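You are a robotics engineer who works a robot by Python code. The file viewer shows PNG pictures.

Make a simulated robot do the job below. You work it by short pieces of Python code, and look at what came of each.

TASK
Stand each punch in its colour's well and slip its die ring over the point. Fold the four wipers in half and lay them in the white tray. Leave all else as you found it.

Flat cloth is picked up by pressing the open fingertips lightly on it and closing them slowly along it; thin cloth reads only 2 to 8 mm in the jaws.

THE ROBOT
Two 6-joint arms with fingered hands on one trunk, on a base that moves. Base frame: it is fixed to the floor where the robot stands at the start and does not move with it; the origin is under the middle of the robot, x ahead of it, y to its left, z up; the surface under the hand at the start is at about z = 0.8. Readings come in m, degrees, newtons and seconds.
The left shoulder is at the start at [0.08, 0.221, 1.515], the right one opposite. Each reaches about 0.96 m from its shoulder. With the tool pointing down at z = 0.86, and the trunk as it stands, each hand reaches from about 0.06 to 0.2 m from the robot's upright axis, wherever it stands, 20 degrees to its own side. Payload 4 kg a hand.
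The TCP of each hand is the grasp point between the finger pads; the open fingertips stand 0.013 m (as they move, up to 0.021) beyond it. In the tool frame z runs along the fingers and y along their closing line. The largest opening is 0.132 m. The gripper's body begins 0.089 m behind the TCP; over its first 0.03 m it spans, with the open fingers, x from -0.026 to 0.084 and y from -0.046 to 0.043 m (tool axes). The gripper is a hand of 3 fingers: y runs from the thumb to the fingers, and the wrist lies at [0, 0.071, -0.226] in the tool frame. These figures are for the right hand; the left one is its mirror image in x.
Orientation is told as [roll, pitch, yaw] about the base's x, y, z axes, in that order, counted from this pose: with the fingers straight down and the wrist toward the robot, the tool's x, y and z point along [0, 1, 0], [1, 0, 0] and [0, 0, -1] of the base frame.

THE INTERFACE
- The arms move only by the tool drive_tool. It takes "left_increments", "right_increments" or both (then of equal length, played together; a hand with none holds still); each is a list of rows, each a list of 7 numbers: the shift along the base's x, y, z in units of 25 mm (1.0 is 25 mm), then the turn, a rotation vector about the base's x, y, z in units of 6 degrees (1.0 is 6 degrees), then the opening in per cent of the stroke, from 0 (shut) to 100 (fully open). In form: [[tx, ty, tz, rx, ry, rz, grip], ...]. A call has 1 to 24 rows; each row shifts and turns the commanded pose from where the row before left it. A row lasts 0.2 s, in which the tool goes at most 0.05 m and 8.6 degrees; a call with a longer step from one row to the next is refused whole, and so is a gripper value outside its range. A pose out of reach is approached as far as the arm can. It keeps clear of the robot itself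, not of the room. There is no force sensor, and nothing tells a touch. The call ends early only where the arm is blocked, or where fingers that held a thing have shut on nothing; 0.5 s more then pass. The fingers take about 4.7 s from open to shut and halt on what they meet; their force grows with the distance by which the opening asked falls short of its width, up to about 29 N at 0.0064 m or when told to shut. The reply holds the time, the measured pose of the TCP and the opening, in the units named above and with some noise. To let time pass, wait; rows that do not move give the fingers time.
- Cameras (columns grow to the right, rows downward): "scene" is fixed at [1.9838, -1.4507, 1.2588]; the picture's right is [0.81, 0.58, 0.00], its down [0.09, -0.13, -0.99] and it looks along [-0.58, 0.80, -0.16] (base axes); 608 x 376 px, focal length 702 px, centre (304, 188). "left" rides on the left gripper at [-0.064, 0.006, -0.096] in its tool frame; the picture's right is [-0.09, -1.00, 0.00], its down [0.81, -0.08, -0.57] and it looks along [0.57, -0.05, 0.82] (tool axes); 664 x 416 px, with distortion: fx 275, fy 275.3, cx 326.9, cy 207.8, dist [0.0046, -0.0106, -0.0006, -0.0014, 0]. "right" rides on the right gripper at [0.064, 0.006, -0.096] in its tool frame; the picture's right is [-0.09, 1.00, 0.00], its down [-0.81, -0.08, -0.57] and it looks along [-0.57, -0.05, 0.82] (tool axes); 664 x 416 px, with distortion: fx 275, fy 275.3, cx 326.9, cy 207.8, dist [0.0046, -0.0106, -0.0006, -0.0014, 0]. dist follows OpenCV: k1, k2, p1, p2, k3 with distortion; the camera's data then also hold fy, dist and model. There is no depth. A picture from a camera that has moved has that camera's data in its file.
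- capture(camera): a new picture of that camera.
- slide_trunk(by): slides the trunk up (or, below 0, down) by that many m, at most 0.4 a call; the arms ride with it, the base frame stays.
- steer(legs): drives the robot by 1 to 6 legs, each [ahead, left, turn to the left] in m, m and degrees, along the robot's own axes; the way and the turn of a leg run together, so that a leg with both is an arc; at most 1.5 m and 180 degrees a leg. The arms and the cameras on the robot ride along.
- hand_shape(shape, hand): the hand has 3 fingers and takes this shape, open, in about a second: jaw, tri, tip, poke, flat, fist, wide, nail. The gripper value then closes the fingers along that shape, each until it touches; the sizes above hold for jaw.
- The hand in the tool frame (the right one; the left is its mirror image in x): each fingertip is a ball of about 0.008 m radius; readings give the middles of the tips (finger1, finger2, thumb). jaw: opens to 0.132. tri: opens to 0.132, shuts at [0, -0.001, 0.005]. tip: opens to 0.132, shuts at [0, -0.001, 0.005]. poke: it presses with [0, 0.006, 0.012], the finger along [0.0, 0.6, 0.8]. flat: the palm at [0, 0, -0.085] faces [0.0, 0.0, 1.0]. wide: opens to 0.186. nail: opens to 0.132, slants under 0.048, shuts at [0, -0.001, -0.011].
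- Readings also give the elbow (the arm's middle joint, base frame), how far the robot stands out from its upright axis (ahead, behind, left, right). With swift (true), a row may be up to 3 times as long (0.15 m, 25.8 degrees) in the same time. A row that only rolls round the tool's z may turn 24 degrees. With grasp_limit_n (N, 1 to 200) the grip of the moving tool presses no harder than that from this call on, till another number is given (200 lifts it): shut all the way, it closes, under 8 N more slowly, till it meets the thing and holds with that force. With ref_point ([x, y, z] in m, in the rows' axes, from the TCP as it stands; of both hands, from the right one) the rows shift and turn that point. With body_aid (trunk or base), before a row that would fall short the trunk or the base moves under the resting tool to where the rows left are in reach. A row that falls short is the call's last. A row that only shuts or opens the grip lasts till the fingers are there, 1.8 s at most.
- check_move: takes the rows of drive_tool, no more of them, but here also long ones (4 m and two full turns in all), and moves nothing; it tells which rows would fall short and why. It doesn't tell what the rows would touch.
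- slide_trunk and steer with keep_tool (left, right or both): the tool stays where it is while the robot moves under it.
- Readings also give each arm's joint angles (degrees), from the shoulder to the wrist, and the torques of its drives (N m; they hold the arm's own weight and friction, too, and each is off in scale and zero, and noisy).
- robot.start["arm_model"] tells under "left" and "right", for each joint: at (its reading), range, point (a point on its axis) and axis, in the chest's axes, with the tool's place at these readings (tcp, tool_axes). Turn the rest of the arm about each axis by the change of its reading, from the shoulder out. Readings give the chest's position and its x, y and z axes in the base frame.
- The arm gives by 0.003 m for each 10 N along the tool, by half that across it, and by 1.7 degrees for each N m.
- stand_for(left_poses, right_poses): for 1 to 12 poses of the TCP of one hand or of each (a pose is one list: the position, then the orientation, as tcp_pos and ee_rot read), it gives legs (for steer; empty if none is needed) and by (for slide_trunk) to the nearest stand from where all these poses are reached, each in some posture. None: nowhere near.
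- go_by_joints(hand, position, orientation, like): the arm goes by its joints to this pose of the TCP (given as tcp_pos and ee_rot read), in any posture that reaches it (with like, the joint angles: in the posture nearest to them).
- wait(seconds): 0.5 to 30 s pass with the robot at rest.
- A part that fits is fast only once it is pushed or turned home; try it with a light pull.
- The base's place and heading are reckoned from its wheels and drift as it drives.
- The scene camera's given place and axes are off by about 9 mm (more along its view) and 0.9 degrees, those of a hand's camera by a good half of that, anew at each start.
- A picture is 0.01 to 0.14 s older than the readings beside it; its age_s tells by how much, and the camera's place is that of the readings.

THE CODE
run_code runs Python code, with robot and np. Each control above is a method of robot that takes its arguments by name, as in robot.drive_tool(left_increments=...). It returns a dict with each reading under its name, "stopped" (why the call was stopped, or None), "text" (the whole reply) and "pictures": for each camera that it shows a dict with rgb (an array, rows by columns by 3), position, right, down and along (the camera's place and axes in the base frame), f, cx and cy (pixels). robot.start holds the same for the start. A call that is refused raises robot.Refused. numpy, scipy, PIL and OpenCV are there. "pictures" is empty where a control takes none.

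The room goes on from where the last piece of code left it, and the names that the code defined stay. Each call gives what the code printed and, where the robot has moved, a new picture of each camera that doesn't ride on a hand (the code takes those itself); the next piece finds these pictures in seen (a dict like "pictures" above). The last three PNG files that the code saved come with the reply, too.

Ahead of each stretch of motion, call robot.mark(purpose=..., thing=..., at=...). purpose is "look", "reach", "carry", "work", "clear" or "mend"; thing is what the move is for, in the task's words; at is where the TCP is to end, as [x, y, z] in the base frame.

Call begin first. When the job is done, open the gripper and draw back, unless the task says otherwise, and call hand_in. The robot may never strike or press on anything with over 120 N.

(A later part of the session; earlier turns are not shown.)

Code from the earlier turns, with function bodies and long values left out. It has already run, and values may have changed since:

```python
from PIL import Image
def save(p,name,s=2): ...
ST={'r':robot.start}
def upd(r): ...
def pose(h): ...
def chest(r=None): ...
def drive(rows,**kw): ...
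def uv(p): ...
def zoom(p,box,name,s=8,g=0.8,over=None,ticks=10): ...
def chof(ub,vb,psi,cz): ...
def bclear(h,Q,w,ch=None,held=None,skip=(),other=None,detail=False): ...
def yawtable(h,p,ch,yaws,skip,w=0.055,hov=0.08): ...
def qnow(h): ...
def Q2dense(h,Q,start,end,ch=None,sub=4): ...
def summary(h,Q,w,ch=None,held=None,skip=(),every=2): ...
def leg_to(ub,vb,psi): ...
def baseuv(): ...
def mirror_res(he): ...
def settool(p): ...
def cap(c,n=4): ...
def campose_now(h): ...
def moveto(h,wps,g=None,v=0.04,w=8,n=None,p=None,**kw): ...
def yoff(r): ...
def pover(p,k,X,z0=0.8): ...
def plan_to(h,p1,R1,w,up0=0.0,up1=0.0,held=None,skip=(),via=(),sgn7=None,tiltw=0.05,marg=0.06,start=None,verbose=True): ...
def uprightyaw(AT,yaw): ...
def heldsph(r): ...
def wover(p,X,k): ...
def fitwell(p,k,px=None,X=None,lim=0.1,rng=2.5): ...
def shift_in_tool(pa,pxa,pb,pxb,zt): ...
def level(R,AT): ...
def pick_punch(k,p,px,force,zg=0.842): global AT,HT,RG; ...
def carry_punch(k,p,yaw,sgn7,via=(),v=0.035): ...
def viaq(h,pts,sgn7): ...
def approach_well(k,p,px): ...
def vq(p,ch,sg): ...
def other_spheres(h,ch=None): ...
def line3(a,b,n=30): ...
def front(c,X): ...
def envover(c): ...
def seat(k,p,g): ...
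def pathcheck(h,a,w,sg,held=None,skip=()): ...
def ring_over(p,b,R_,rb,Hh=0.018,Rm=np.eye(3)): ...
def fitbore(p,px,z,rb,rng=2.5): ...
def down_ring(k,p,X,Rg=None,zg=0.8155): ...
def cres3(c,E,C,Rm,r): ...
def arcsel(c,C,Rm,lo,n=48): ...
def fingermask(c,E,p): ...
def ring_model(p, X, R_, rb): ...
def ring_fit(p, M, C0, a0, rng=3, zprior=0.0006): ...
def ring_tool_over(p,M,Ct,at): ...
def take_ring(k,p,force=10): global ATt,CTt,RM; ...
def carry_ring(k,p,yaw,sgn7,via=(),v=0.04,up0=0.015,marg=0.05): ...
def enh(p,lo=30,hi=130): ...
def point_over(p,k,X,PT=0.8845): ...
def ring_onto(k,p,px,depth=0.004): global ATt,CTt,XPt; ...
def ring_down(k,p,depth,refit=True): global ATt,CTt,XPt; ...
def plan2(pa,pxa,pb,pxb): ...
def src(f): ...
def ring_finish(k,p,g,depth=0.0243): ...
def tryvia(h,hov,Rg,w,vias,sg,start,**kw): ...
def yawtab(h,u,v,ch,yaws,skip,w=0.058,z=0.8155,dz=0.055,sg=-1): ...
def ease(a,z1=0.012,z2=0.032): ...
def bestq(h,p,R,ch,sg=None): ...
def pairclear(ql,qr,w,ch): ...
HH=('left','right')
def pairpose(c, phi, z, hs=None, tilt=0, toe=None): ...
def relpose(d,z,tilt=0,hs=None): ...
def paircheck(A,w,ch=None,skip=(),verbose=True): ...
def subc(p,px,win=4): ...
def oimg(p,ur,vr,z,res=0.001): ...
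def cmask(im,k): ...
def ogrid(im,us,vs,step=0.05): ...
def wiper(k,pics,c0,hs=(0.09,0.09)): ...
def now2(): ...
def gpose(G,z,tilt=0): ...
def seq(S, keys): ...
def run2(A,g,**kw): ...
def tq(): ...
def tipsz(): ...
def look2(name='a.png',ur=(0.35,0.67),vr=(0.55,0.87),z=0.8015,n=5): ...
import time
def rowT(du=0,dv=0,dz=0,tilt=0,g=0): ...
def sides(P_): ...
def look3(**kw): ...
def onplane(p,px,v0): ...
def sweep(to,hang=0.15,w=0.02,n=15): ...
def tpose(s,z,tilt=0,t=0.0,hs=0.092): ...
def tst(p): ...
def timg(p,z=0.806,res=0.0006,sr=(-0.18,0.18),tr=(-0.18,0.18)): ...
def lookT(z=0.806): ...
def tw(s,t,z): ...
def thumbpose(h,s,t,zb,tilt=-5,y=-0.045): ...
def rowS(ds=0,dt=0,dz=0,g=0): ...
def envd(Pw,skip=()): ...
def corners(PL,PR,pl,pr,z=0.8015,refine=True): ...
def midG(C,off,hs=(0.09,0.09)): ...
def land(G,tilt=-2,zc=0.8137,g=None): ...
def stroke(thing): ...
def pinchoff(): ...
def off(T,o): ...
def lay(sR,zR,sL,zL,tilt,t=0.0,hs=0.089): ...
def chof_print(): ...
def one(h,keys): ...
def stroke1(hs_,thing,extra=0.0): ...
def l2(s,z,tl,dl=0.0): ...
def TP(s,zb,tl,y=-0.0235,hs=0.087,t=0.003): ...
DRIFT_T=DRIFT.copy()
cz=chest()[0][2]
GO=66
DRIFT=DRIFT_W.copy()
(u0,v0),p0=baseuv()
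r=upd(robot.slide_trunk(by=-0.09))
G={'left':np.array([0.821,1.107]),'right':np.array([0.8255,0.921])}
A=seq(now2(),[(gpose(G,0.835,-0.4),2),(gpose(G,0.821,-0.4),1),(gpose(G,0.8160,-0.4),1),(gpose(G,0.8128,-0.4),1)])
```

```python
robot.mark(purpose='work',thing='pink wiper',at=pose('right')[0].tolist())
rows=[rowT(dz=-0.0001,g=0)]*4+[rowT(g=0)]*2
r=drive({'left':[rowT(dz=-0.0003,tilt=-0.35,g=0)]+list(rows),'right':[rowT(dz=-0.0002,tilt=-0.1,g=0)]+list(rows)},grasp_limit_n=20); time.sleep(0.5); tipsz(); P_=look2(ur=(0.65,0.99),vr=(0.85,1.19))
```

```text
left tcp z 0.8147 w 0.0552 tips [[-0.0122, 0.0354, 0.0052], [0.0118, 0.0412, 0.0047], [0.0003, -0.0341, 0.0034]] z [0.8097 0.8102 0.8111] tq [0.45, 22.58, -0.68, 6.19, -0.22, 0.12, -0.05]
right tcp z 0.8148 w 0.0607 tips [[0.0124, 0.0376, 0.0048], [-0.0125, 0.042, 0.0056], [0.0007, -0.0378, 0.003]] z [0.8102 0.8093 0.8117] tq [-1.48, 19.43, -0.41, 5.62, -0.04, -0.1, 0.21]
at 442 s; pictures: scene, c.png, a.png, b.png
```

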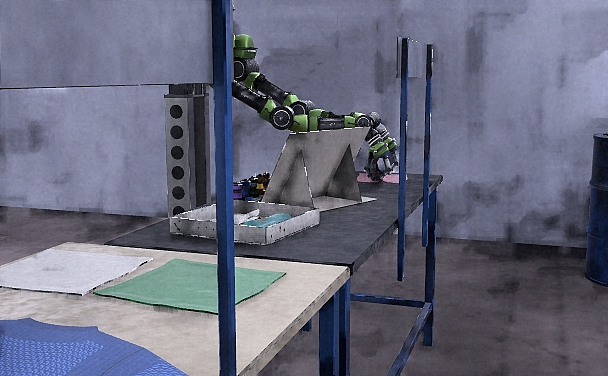

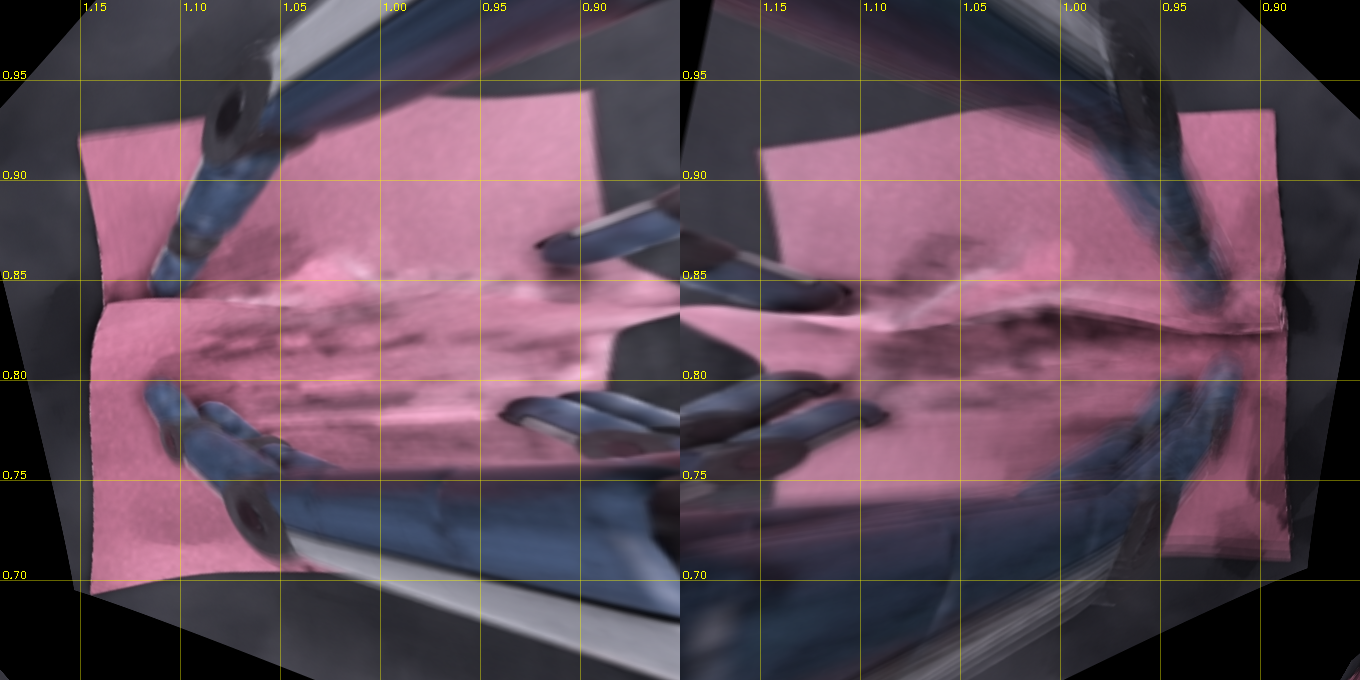

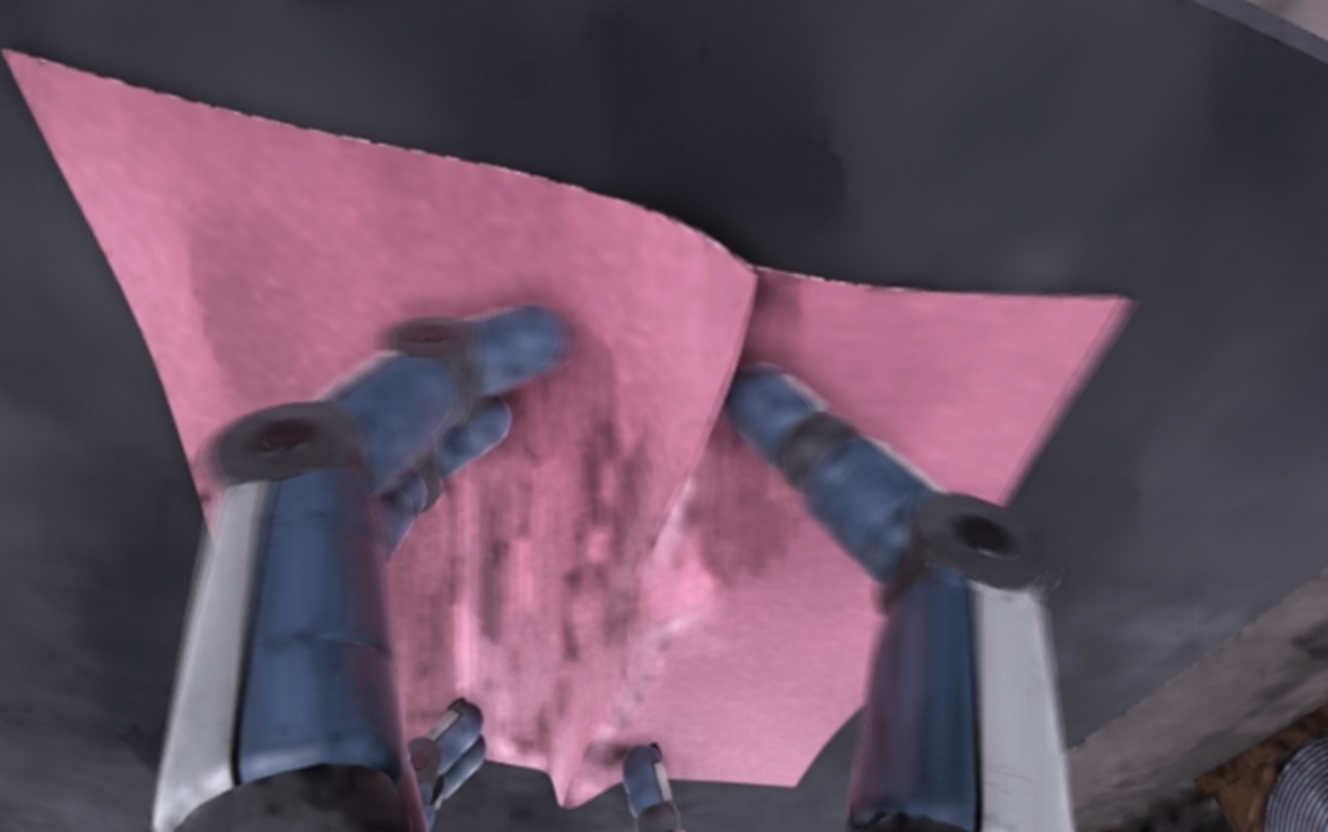

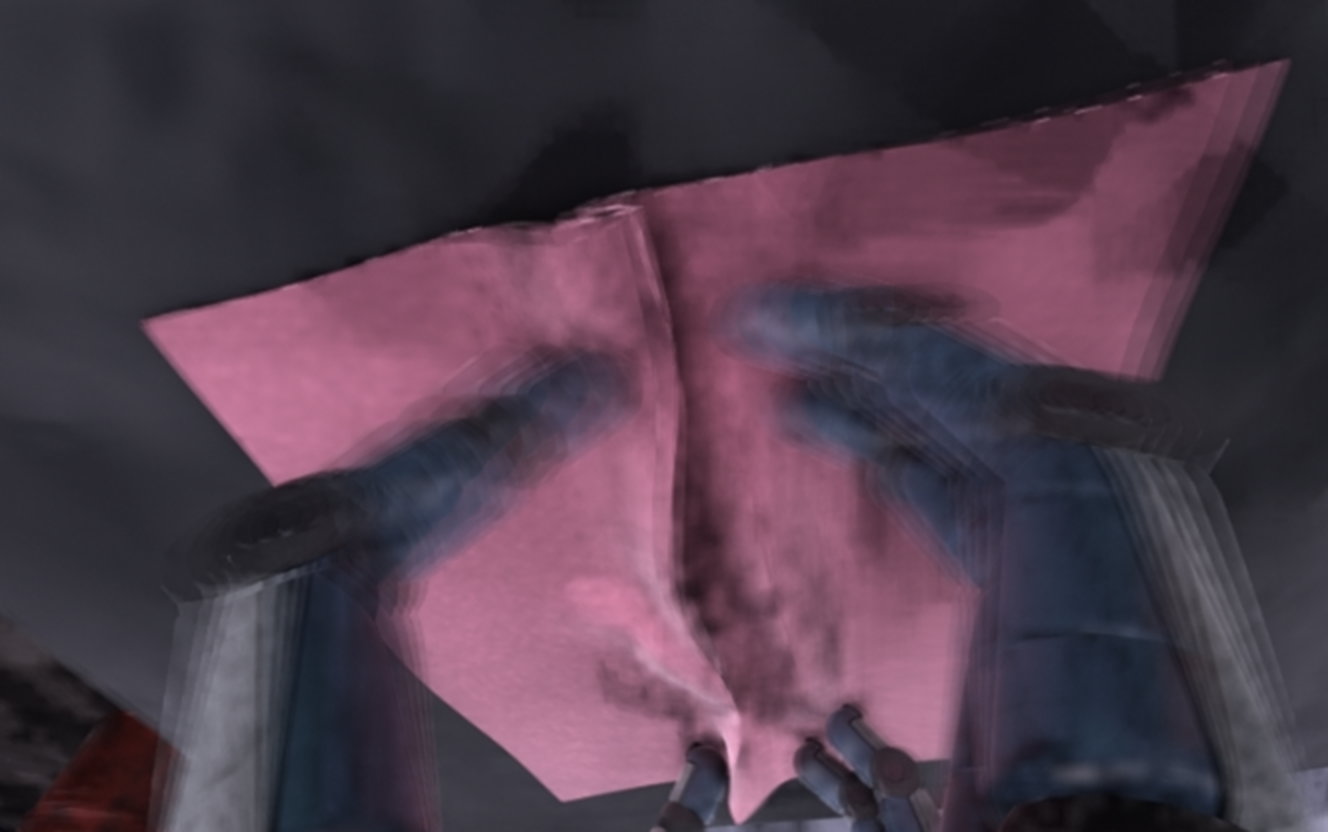

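```python
r=upd(robot.wait(seconds=1.0)); tipsz(); P_=look2(ur=(0.65,0.99),vr=(0.85,1.19))
```

```text
left tcp z 0.8144 w 0.0099 tips [[-0.0121, 0.0175, 0.0048], [0.0116, 0.028, 0.0036], [0.0004, 0.0073, -0.0008]] z [0.8098 0.811  0.8153] tq [0.8, 22.18, -0.5, 6.77, -0.37, 0.11, -0.05]
right tcp z 0.8134 w 0.006 tips [[0.0118, 0.0037, 0.0036], [-0.0122, 0.0098, 0.0041], [-0.0001, -0.0034, -0.0007]] z [0.8098 0.8093 0.8141] tq [-0.34, 23.13, -0.27, 6.46, -0.31, 0.77, 0.22]
at 446 s; pictures: scene, c.png, a.png, b.png
```

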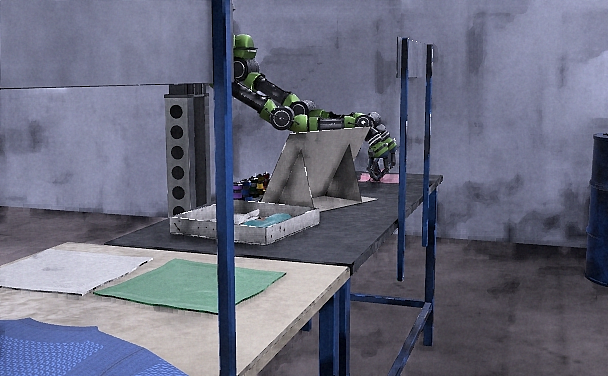

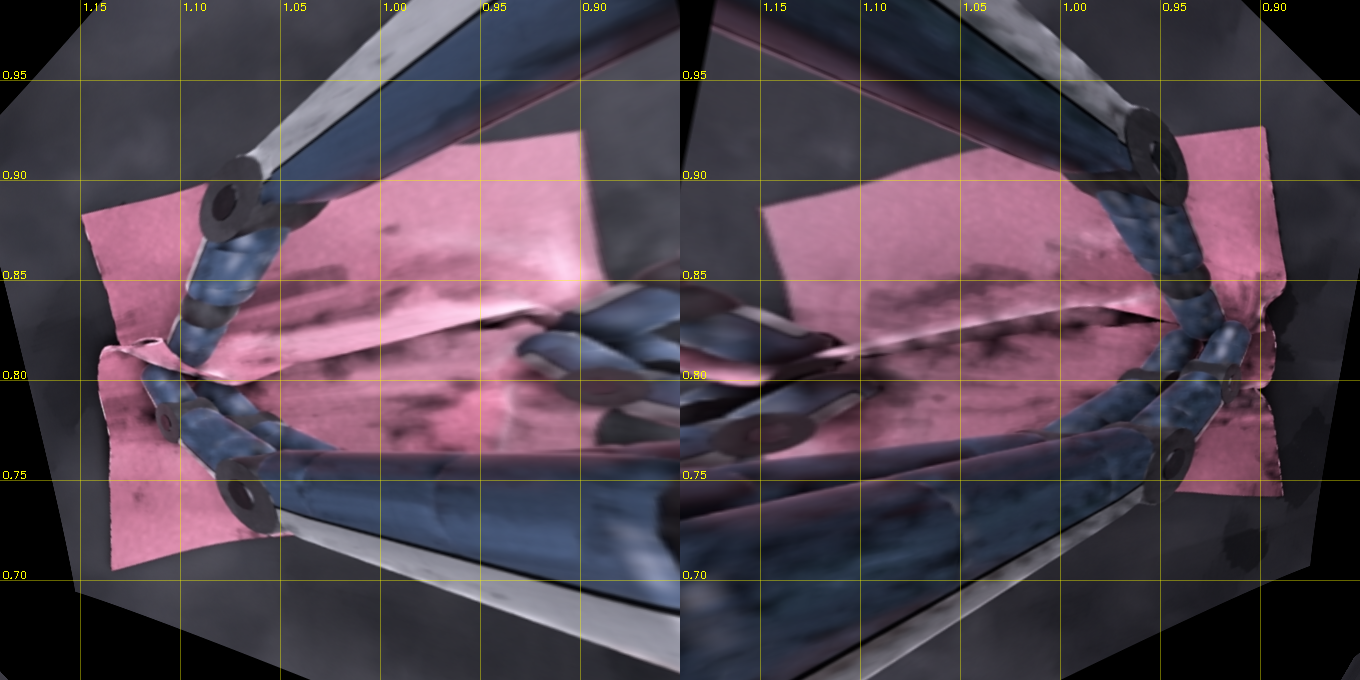

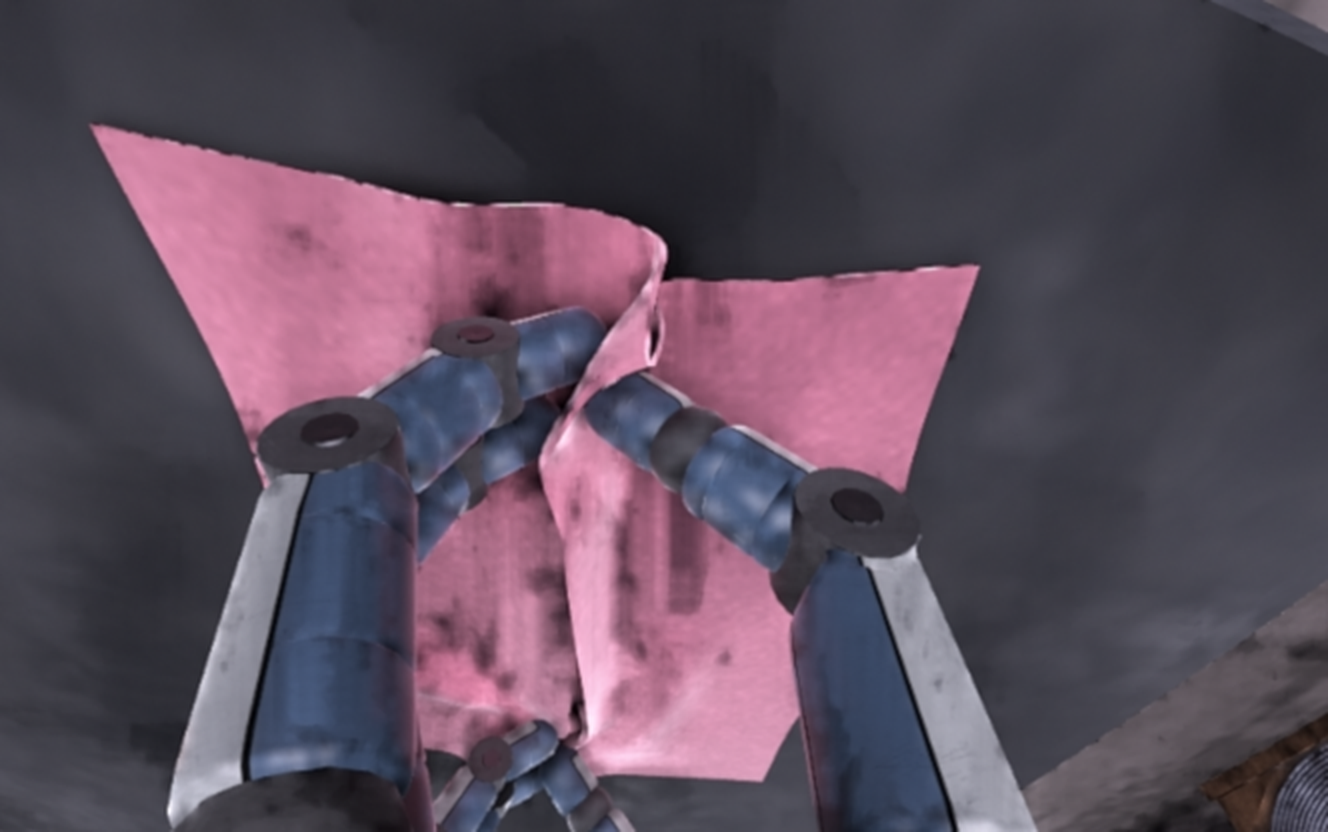

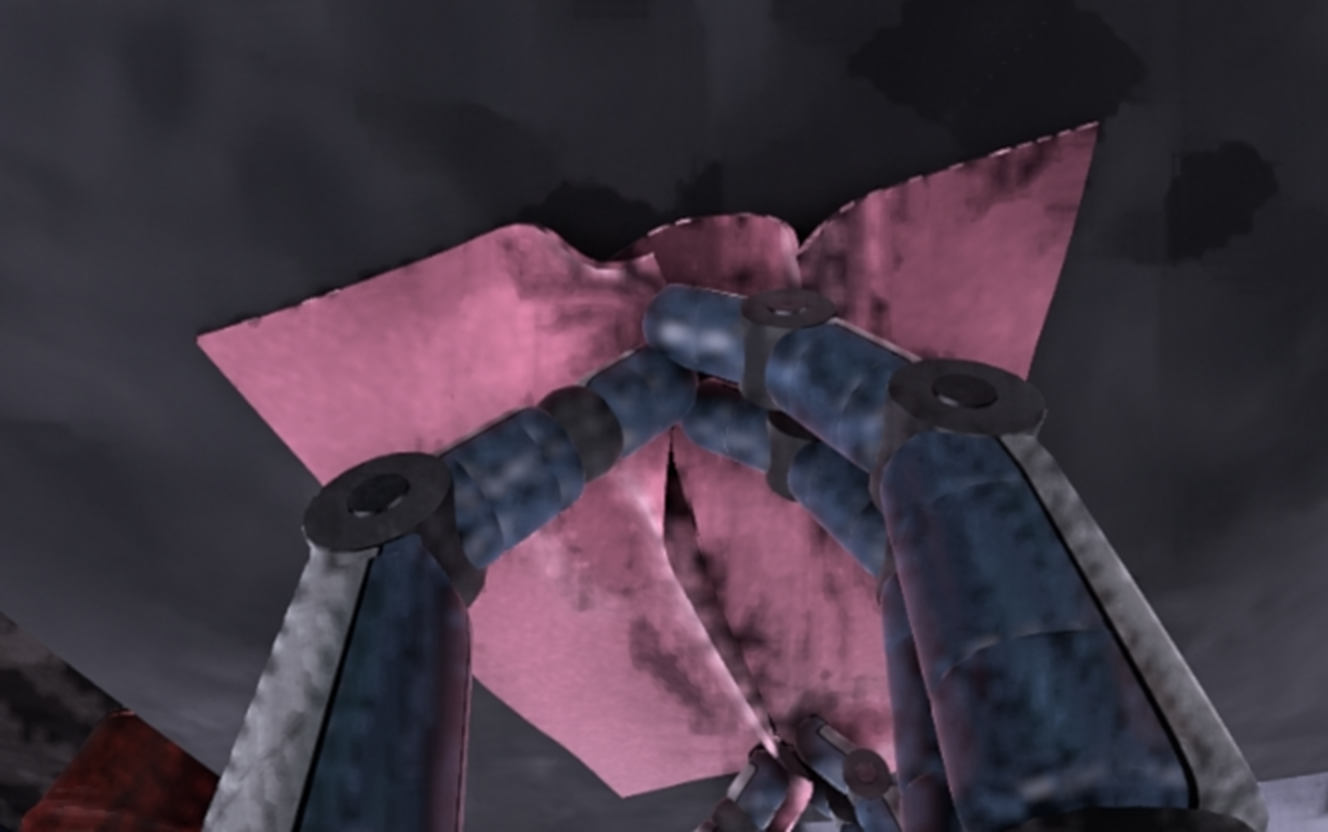

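```python
zoom(P_[1],(270,90,430,260),'e.png',6)
robot.mark(purpose='work',thing='pink wiper',at=(pose('right')[0]+[0,0,0.02]).tolist())
rows=[rowT(dz=0.005),rowT(dz=0.008),rowT(dz=0.008)]
drive({h:list(rows) for h in HH}); tipsz(); P_=look2(ur=(0.65,0.99),vr=(0.85,1.19))
```

```text
left tcp z 0.8336 w 0.009 tips [[-0.0123, 0.0185, 0.0055], [0.0122, 0.0256, 0.0036], [0.0001, 0.0058, -0.001]] z [0.8283 0.8301 0.8346] tq [0.02, 25.37, -0.32, 9.33, -0.23, 0.34, 0.08]
right tcp z 0.8323 w 0.0023 tips [[0.0117, 0.0032, 0.0031], [-0.0124, 0.0051, 0.0019], [0.0002, -0.0009, -0.0013]] z [0.8292 0.8304 0.8336] tq [-0.77, 25.31, -0.5, 7.78, -0.33, 0.58, 0.18]
at 448 s; pictures: scene, c.png, a.png, b.png
```

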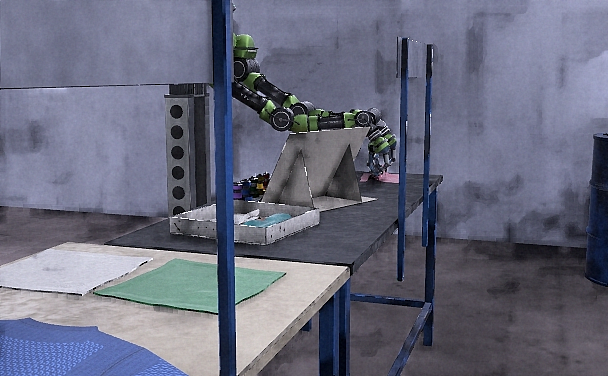

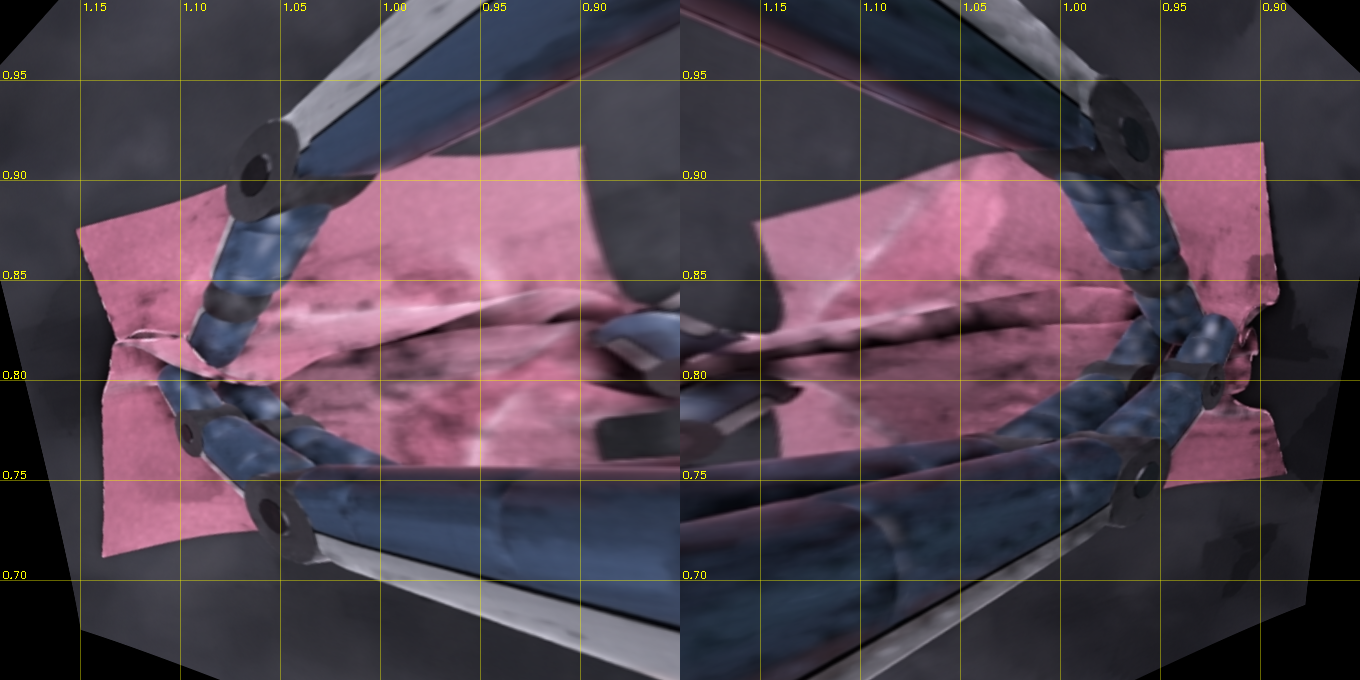

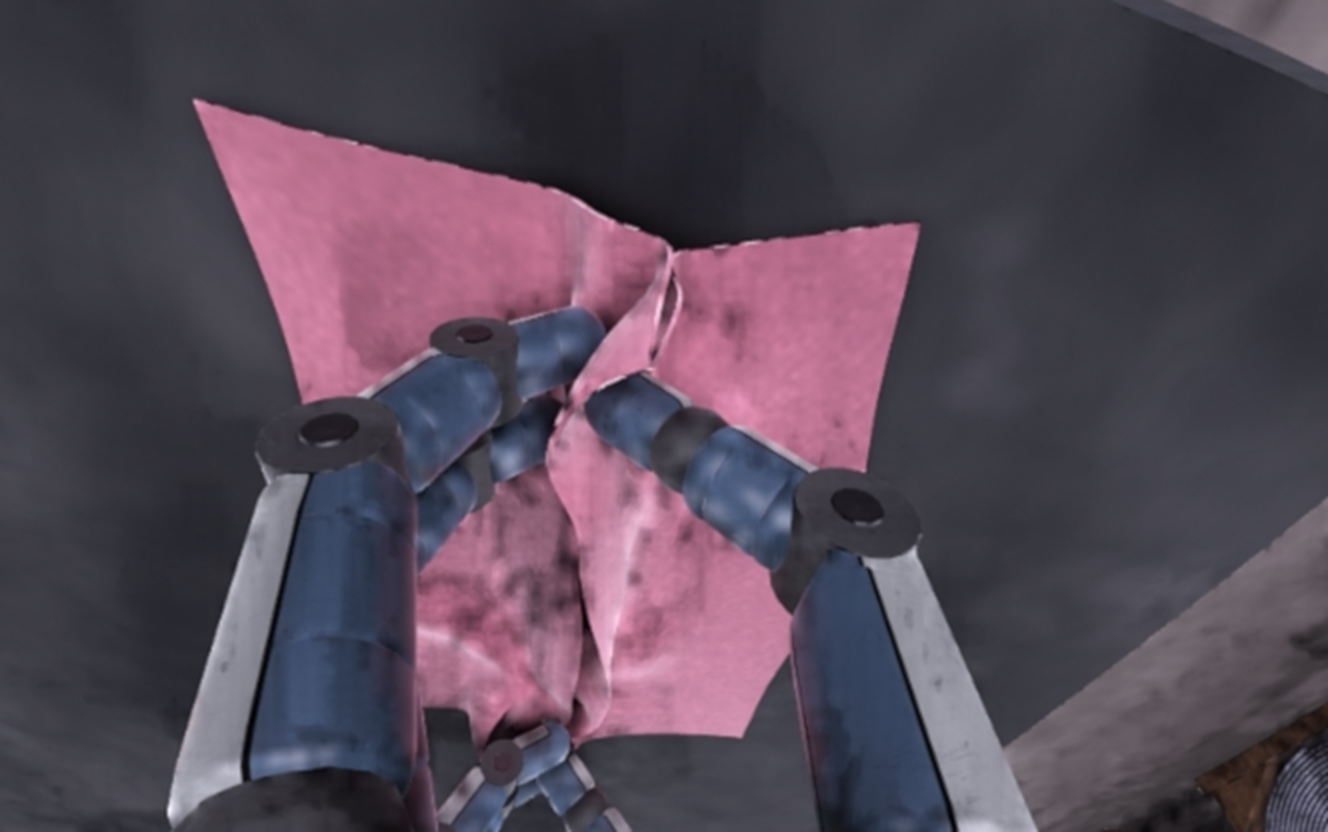

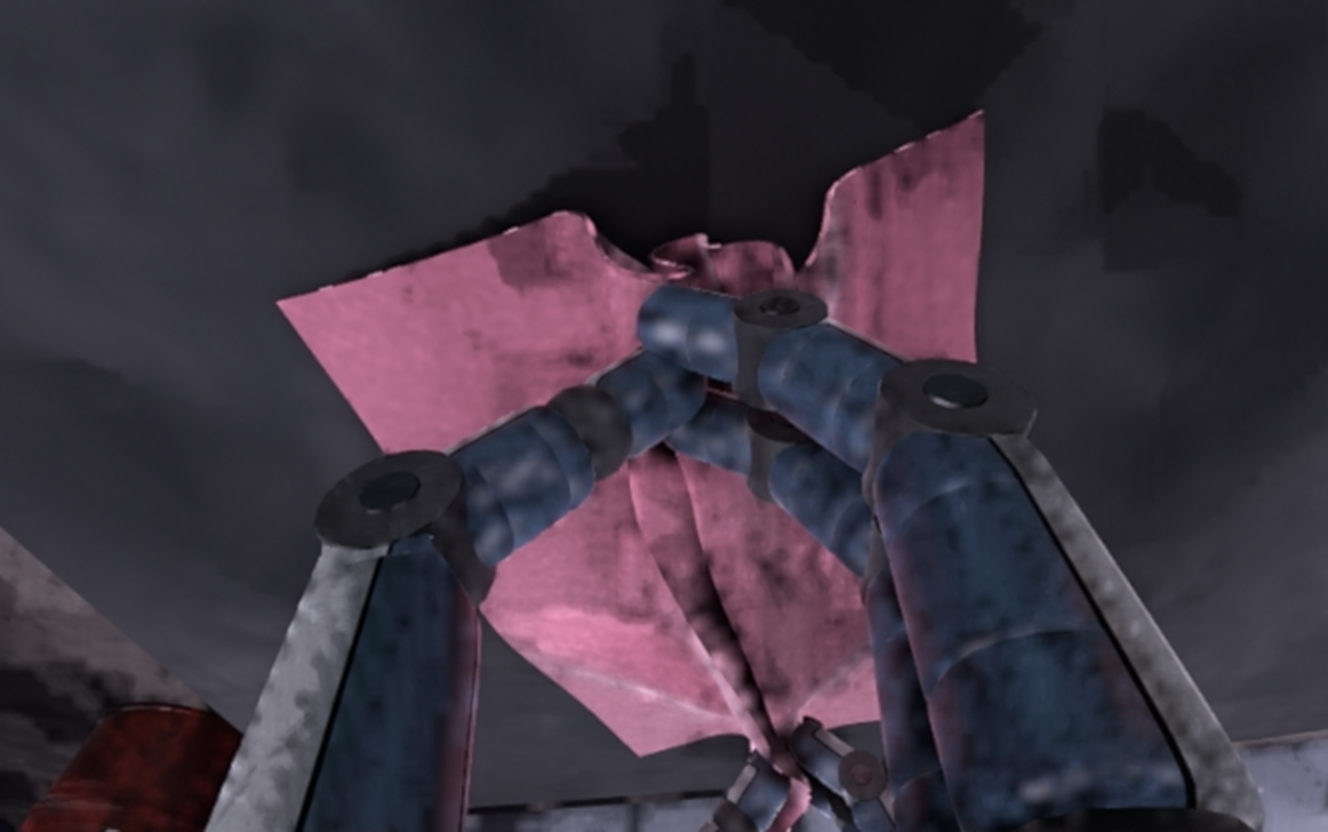

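```python
PO=pinchoff(); print(PO)
S=now2(); pin={h:uv(S[h][0]+S[h][1]@PO[h]-DRIFT) for h in HH}; print(pin)
G={'left':pin['left'][:2],'right':pin['right'][:2]}
hs=np.linalg.norm(G['left']-G['right'])/2; print(hs)
um=(G['left'][0]+G['right'][0])/2
G2={'left':np.array([um-0.012,G['left'][1]]),'right':np.array([um-0.006,G['right'][1]+0.001])}
T2=off(gpose(G2,0.945,4),PO)
A=seq(S,[(T2,7)]); paircheck(A,0.02,skip=['table'])
robot.mark(purpose='carry',thing='pink wiper',at=T2['right'][0].tolist())
run2(A,0); tipsz(); P_=[cap(h,4) for h in HH]; save(P_[0],'a.png'); save(P_[1],'b.png'); sc=cap('scene',8); zoom(sc,(345,110,425,190),'c.png',10)
```

```text
{'left': array([0.    , 0.0139, 0.    ]), 'right': array([0.    , 0.0016, 0.    ])}
{'left': array([0.8074, 1.1049, 0.8334]), 'right': array([0.8246, 0.921 , 0.8325])}
0.09235436251901838
7 rows {'pair': 0.052, 'left': ((0.399, 'column', 'elbow'), 10.3, 4.7), 'right': ((0.264, 'posts', 'cam'), 11.5, 5.2)}
left tcp z 0.9461 w 0.009 tips [[-0.0123, 0.0185, 0.0055], [0.0122, 0.0256, 0.0036], [0.0001, 0.0058, -0.001]] z [0.9392 0.9409 0.9467] tq [-0.59, 25.76, -0.49, 8.75, -0.15, 0.45, 0.05]
right tcp z 0.9453 w 0.0014 tips [[0.0117, 0.0032, 0.0031], [-0.0112, 0.0051, 0.0027], [0.0004, -0.0001, -0.0005]] z [0.9419 0.9424 0.9458] tq [-0.4, 25.48, -0.4, 7.9, -0.28, 0.58, 0.22]
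at 452 s; pictures: scene, a.png, b.png, c.png
```

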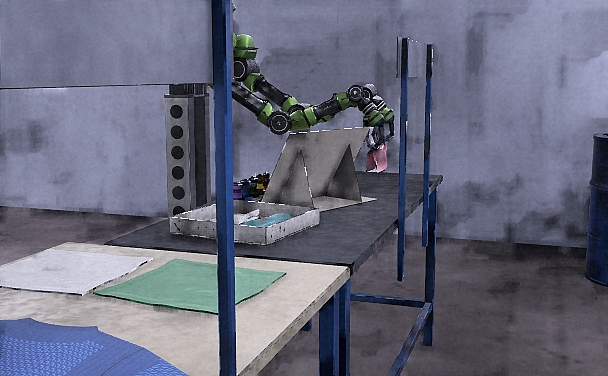

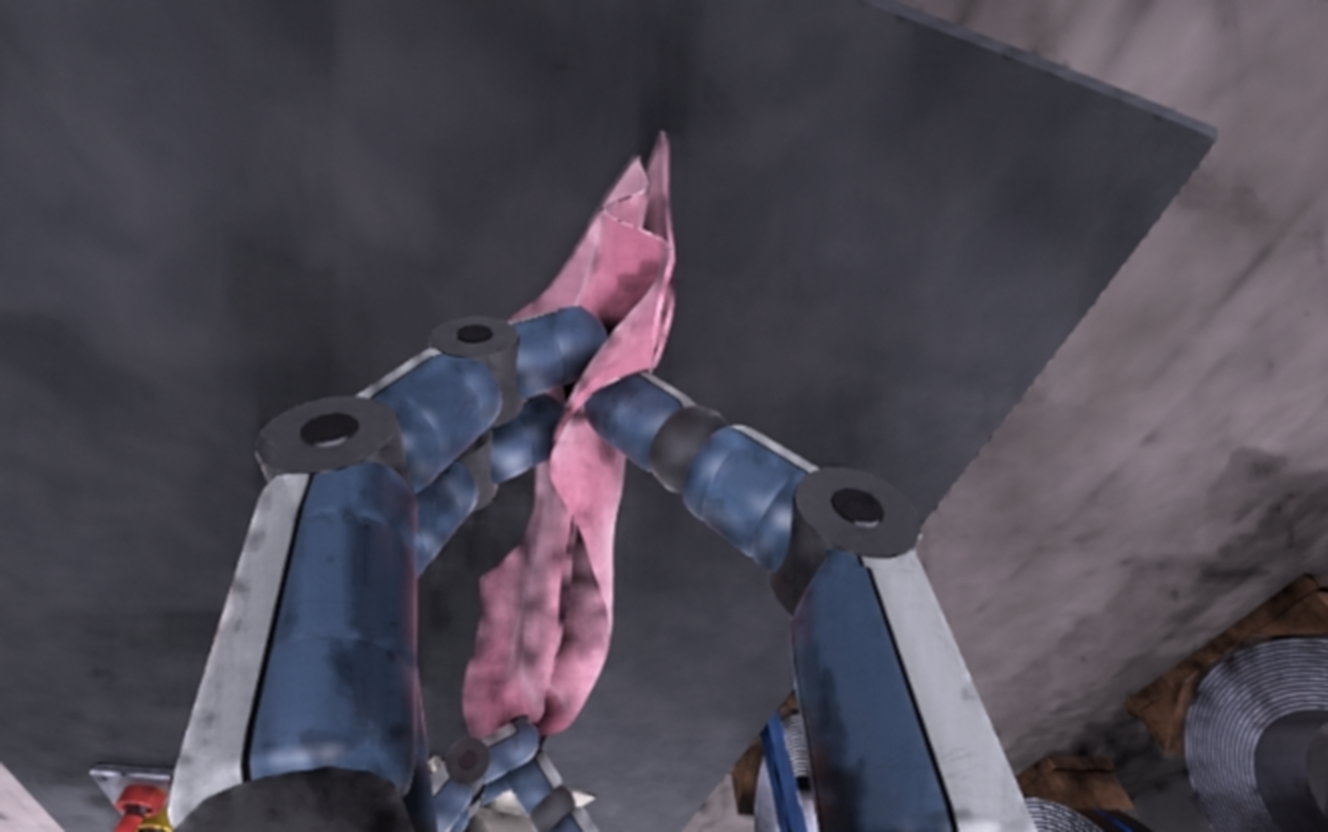

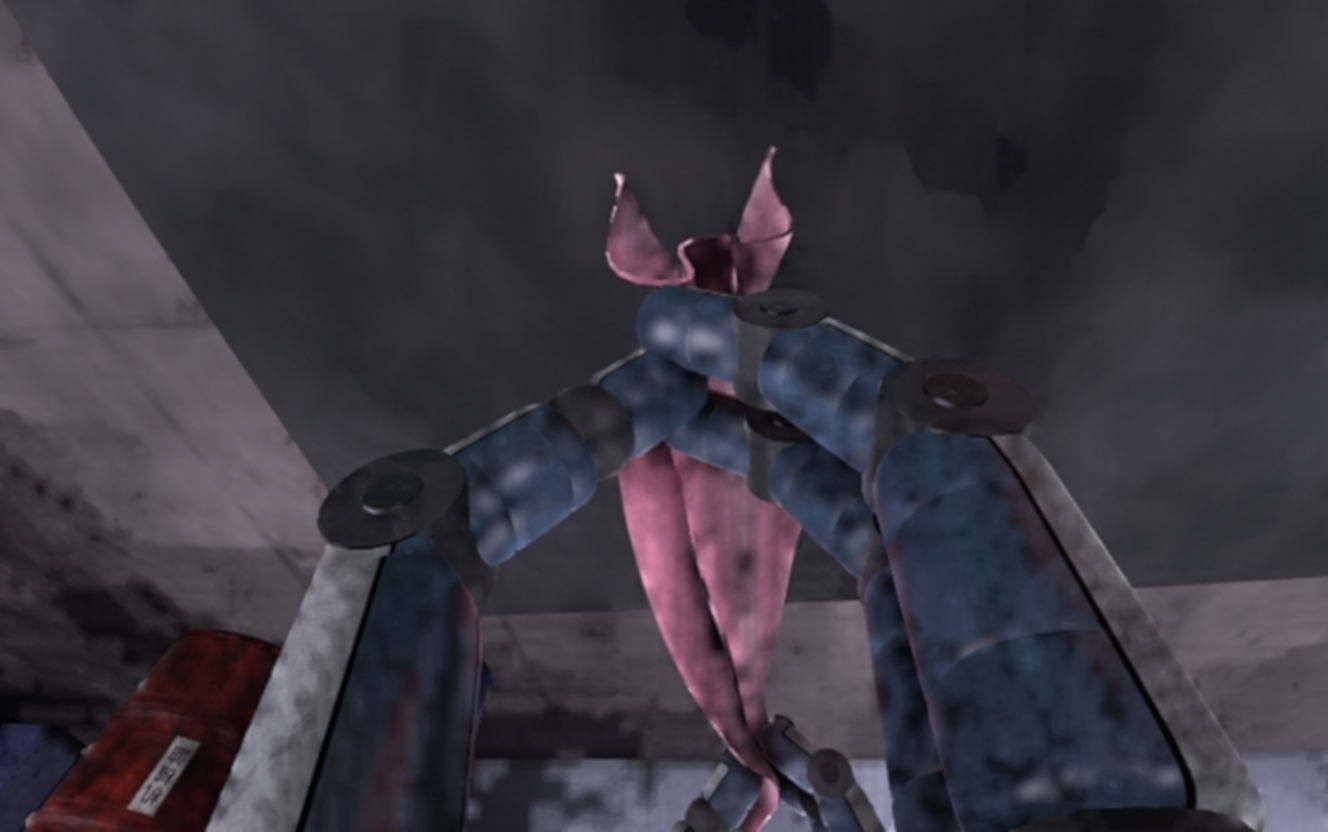

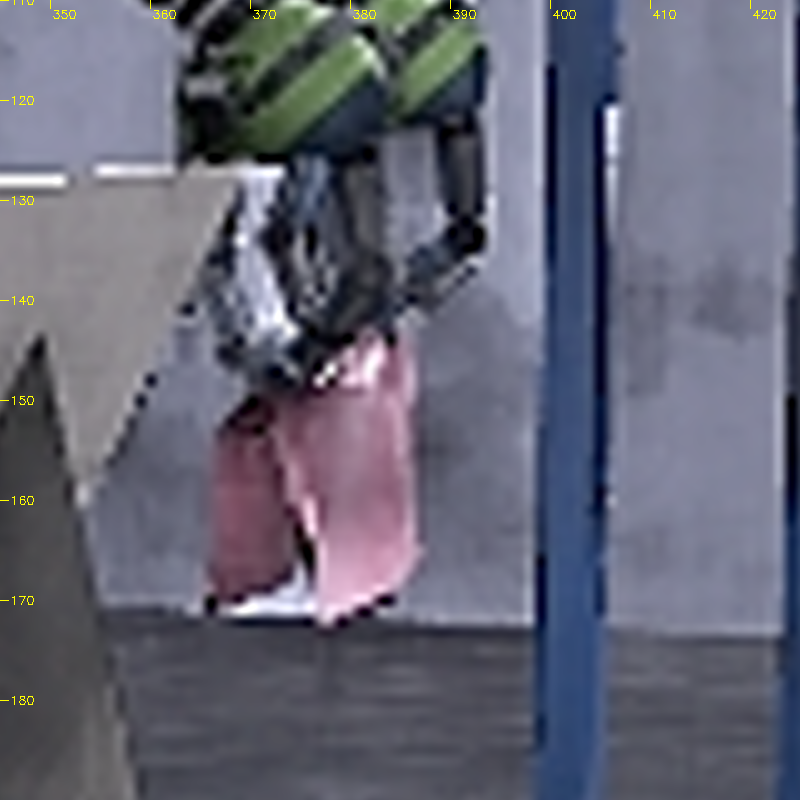

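```python
T3=off(relpose(0.48,0.945,10,hs=hs-0.001),PO)
A=seq(now2(),[(T3,10)]); paircheck(A,0.02)
robot.mark(purpose='carry',thing='pink wiper',at=(T3['right'][0]+[0,0,0.09]).tolist())
run2(A,0); r=upd(robot.slide_trunk(by=0.09)); print(r['stopped'],chest()[0]); tipsz(); P_=[cap(h,4) for h in HH]; save(P_[0],'a.png'); save(P_[1],'b.png')
DRIFT_W=DRIFT.copy(); DRIFT=DRIFT_T.copy(); to=(0.067,-0.007,-9); print(sweep(to,0.115))
```

```text
10 rows {'pair': 0.052, 'left': ((0.104, 'table', 'fore'), 9.1, 10.9), 'right': ((0.099, 'table', 'fore'), 10.3, 10.0)}
None [-0.2682  0.9379  1.3651]
left tcp z 1.0381 w 0.009 tips [[-0.0123, 0.0185, 0.0055], [0.0122, 0.0256, 0.0036], [0.0001, 0.0058, -0.001]] z [1.0292 1.0304 1.0381] tq [-0.01, 11.38, -0.37, 6.86, -0.3, 0.64, 0.13]
right tcp z 1.0352 w 0.0014 tips [[0.0117, 0.0032, 0.0031], [-0.0112, 0.0051, 0.0027], [0.0004, -0.0001, -0.0005]] z [1.0314 1.0318 1.0357] tq [-0.7, 10.83, -0.55, 6.33, -0.32, 0.64, 0.2]
[(0.122, 'table', 'cloth'), (0.122, 'table', 'cloth'), (0.122, 'table', 'cloth'), (0.122, 'table', 'cloth'), (0.094, 'p_red', 'cloth'), (0.057, 'p_red', 'cloth'), (0.057, 'p_yellow', 'cloth'), (0.058, 'p_green', 'cloth'), (0.056, 'p_blue', 'cloth'), (0.053, 'p_purple', 'cloth'), (0.062, 'p_purple', 'cloth'), (0.066, 'board', 'cloth'), (0.055, 'board', 'cloth'), (0.06, 'board', 'cloth'), (0.076, 'tray', 'cloth')]
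at 458 s; pictures: scene, a.png, b.png
```

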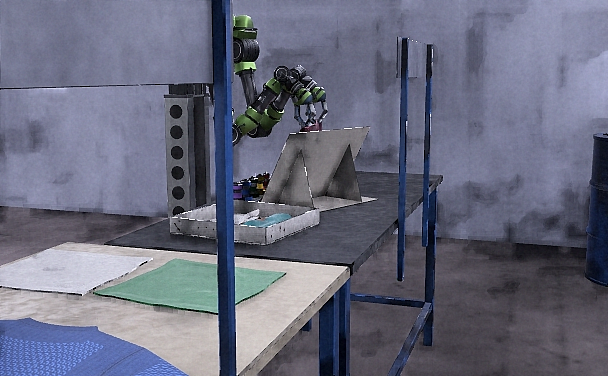

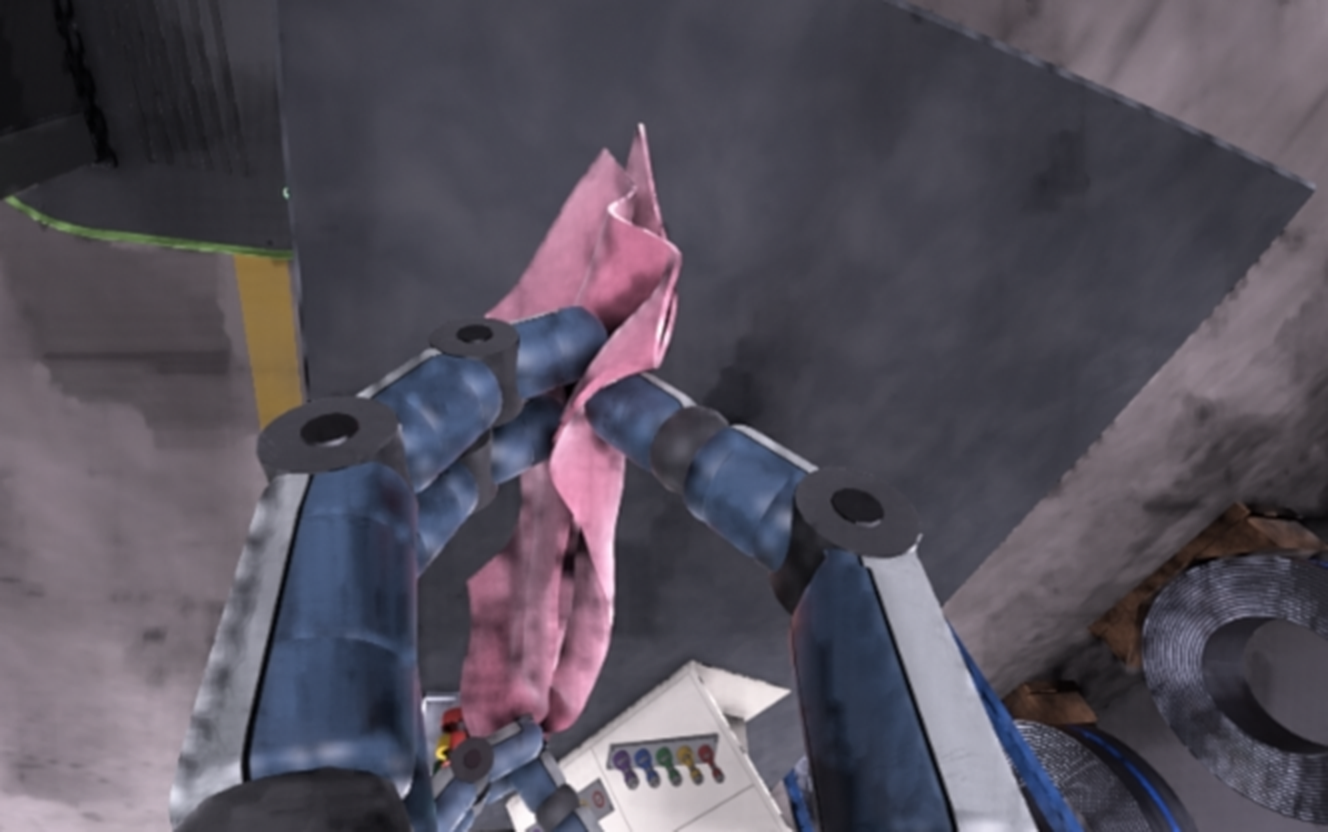

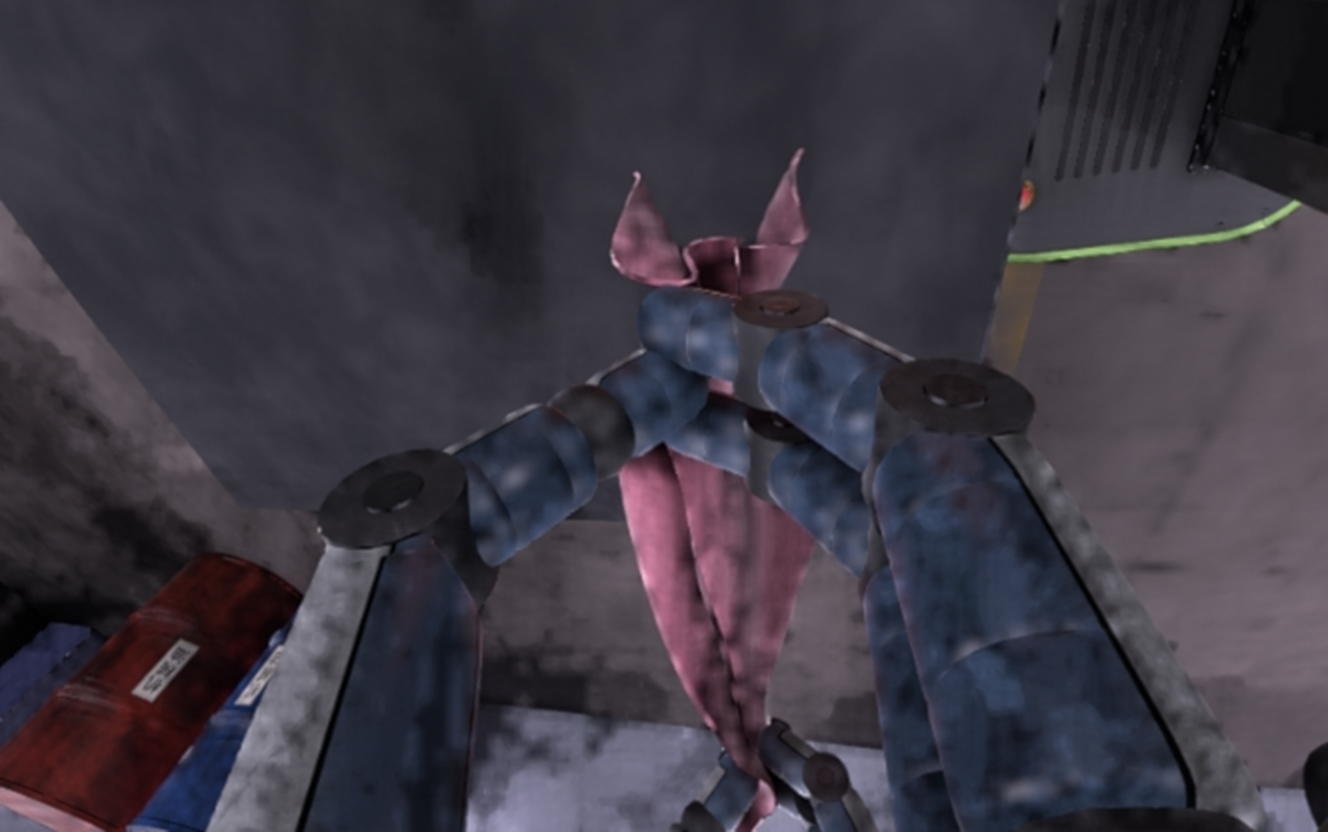

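```python
robot.mark(purpose='carry',thing='pink wiper',at=tw(-0.03,-0.09,0.84).tolist())
r=upd(robot.steer(legs=[leg_to(*to)])); print(r['stopped'],baseuv()); tipsz()
P_=lookT(0.849); sc=cap('scene',8); zoom(sc,(150,100,310,250),'b.png',6); Image.open('c.png').save('d.png')
```

```text
None (array([ 0.0653, -0.0001]), -9.3)
left tcp z 1.0384 w 0.009 tips [[-0.0123, 0.0185, 0.0055], [0.0122, 0.0256, 0.0036], [0.0001, 0.0058, -0.001]] z [1.0295 1.0307 1.0384] tq [0.09, 11.86, -0.47, 6.6, -0.13, 0.62, 0.11]
right tcp z 1.0358 w 0.0014 tips [[0.0117, 0.0032, 0.0031], [-0.0112, 0.0051, 0.0027], [0.0004, -0.0001, -0.0005]] z [1.032  1.0324 1.0363] tq [-0.56, 11.11, -0.3, 6.49, -0.46, 0.6, 0.16]
[array([-0.1092,  0.0989,  1.0382]), array([-0.1198, -0.0867,  1.0359])]
at 464 s; pictures: scene, a.png, b.png, d.png
```

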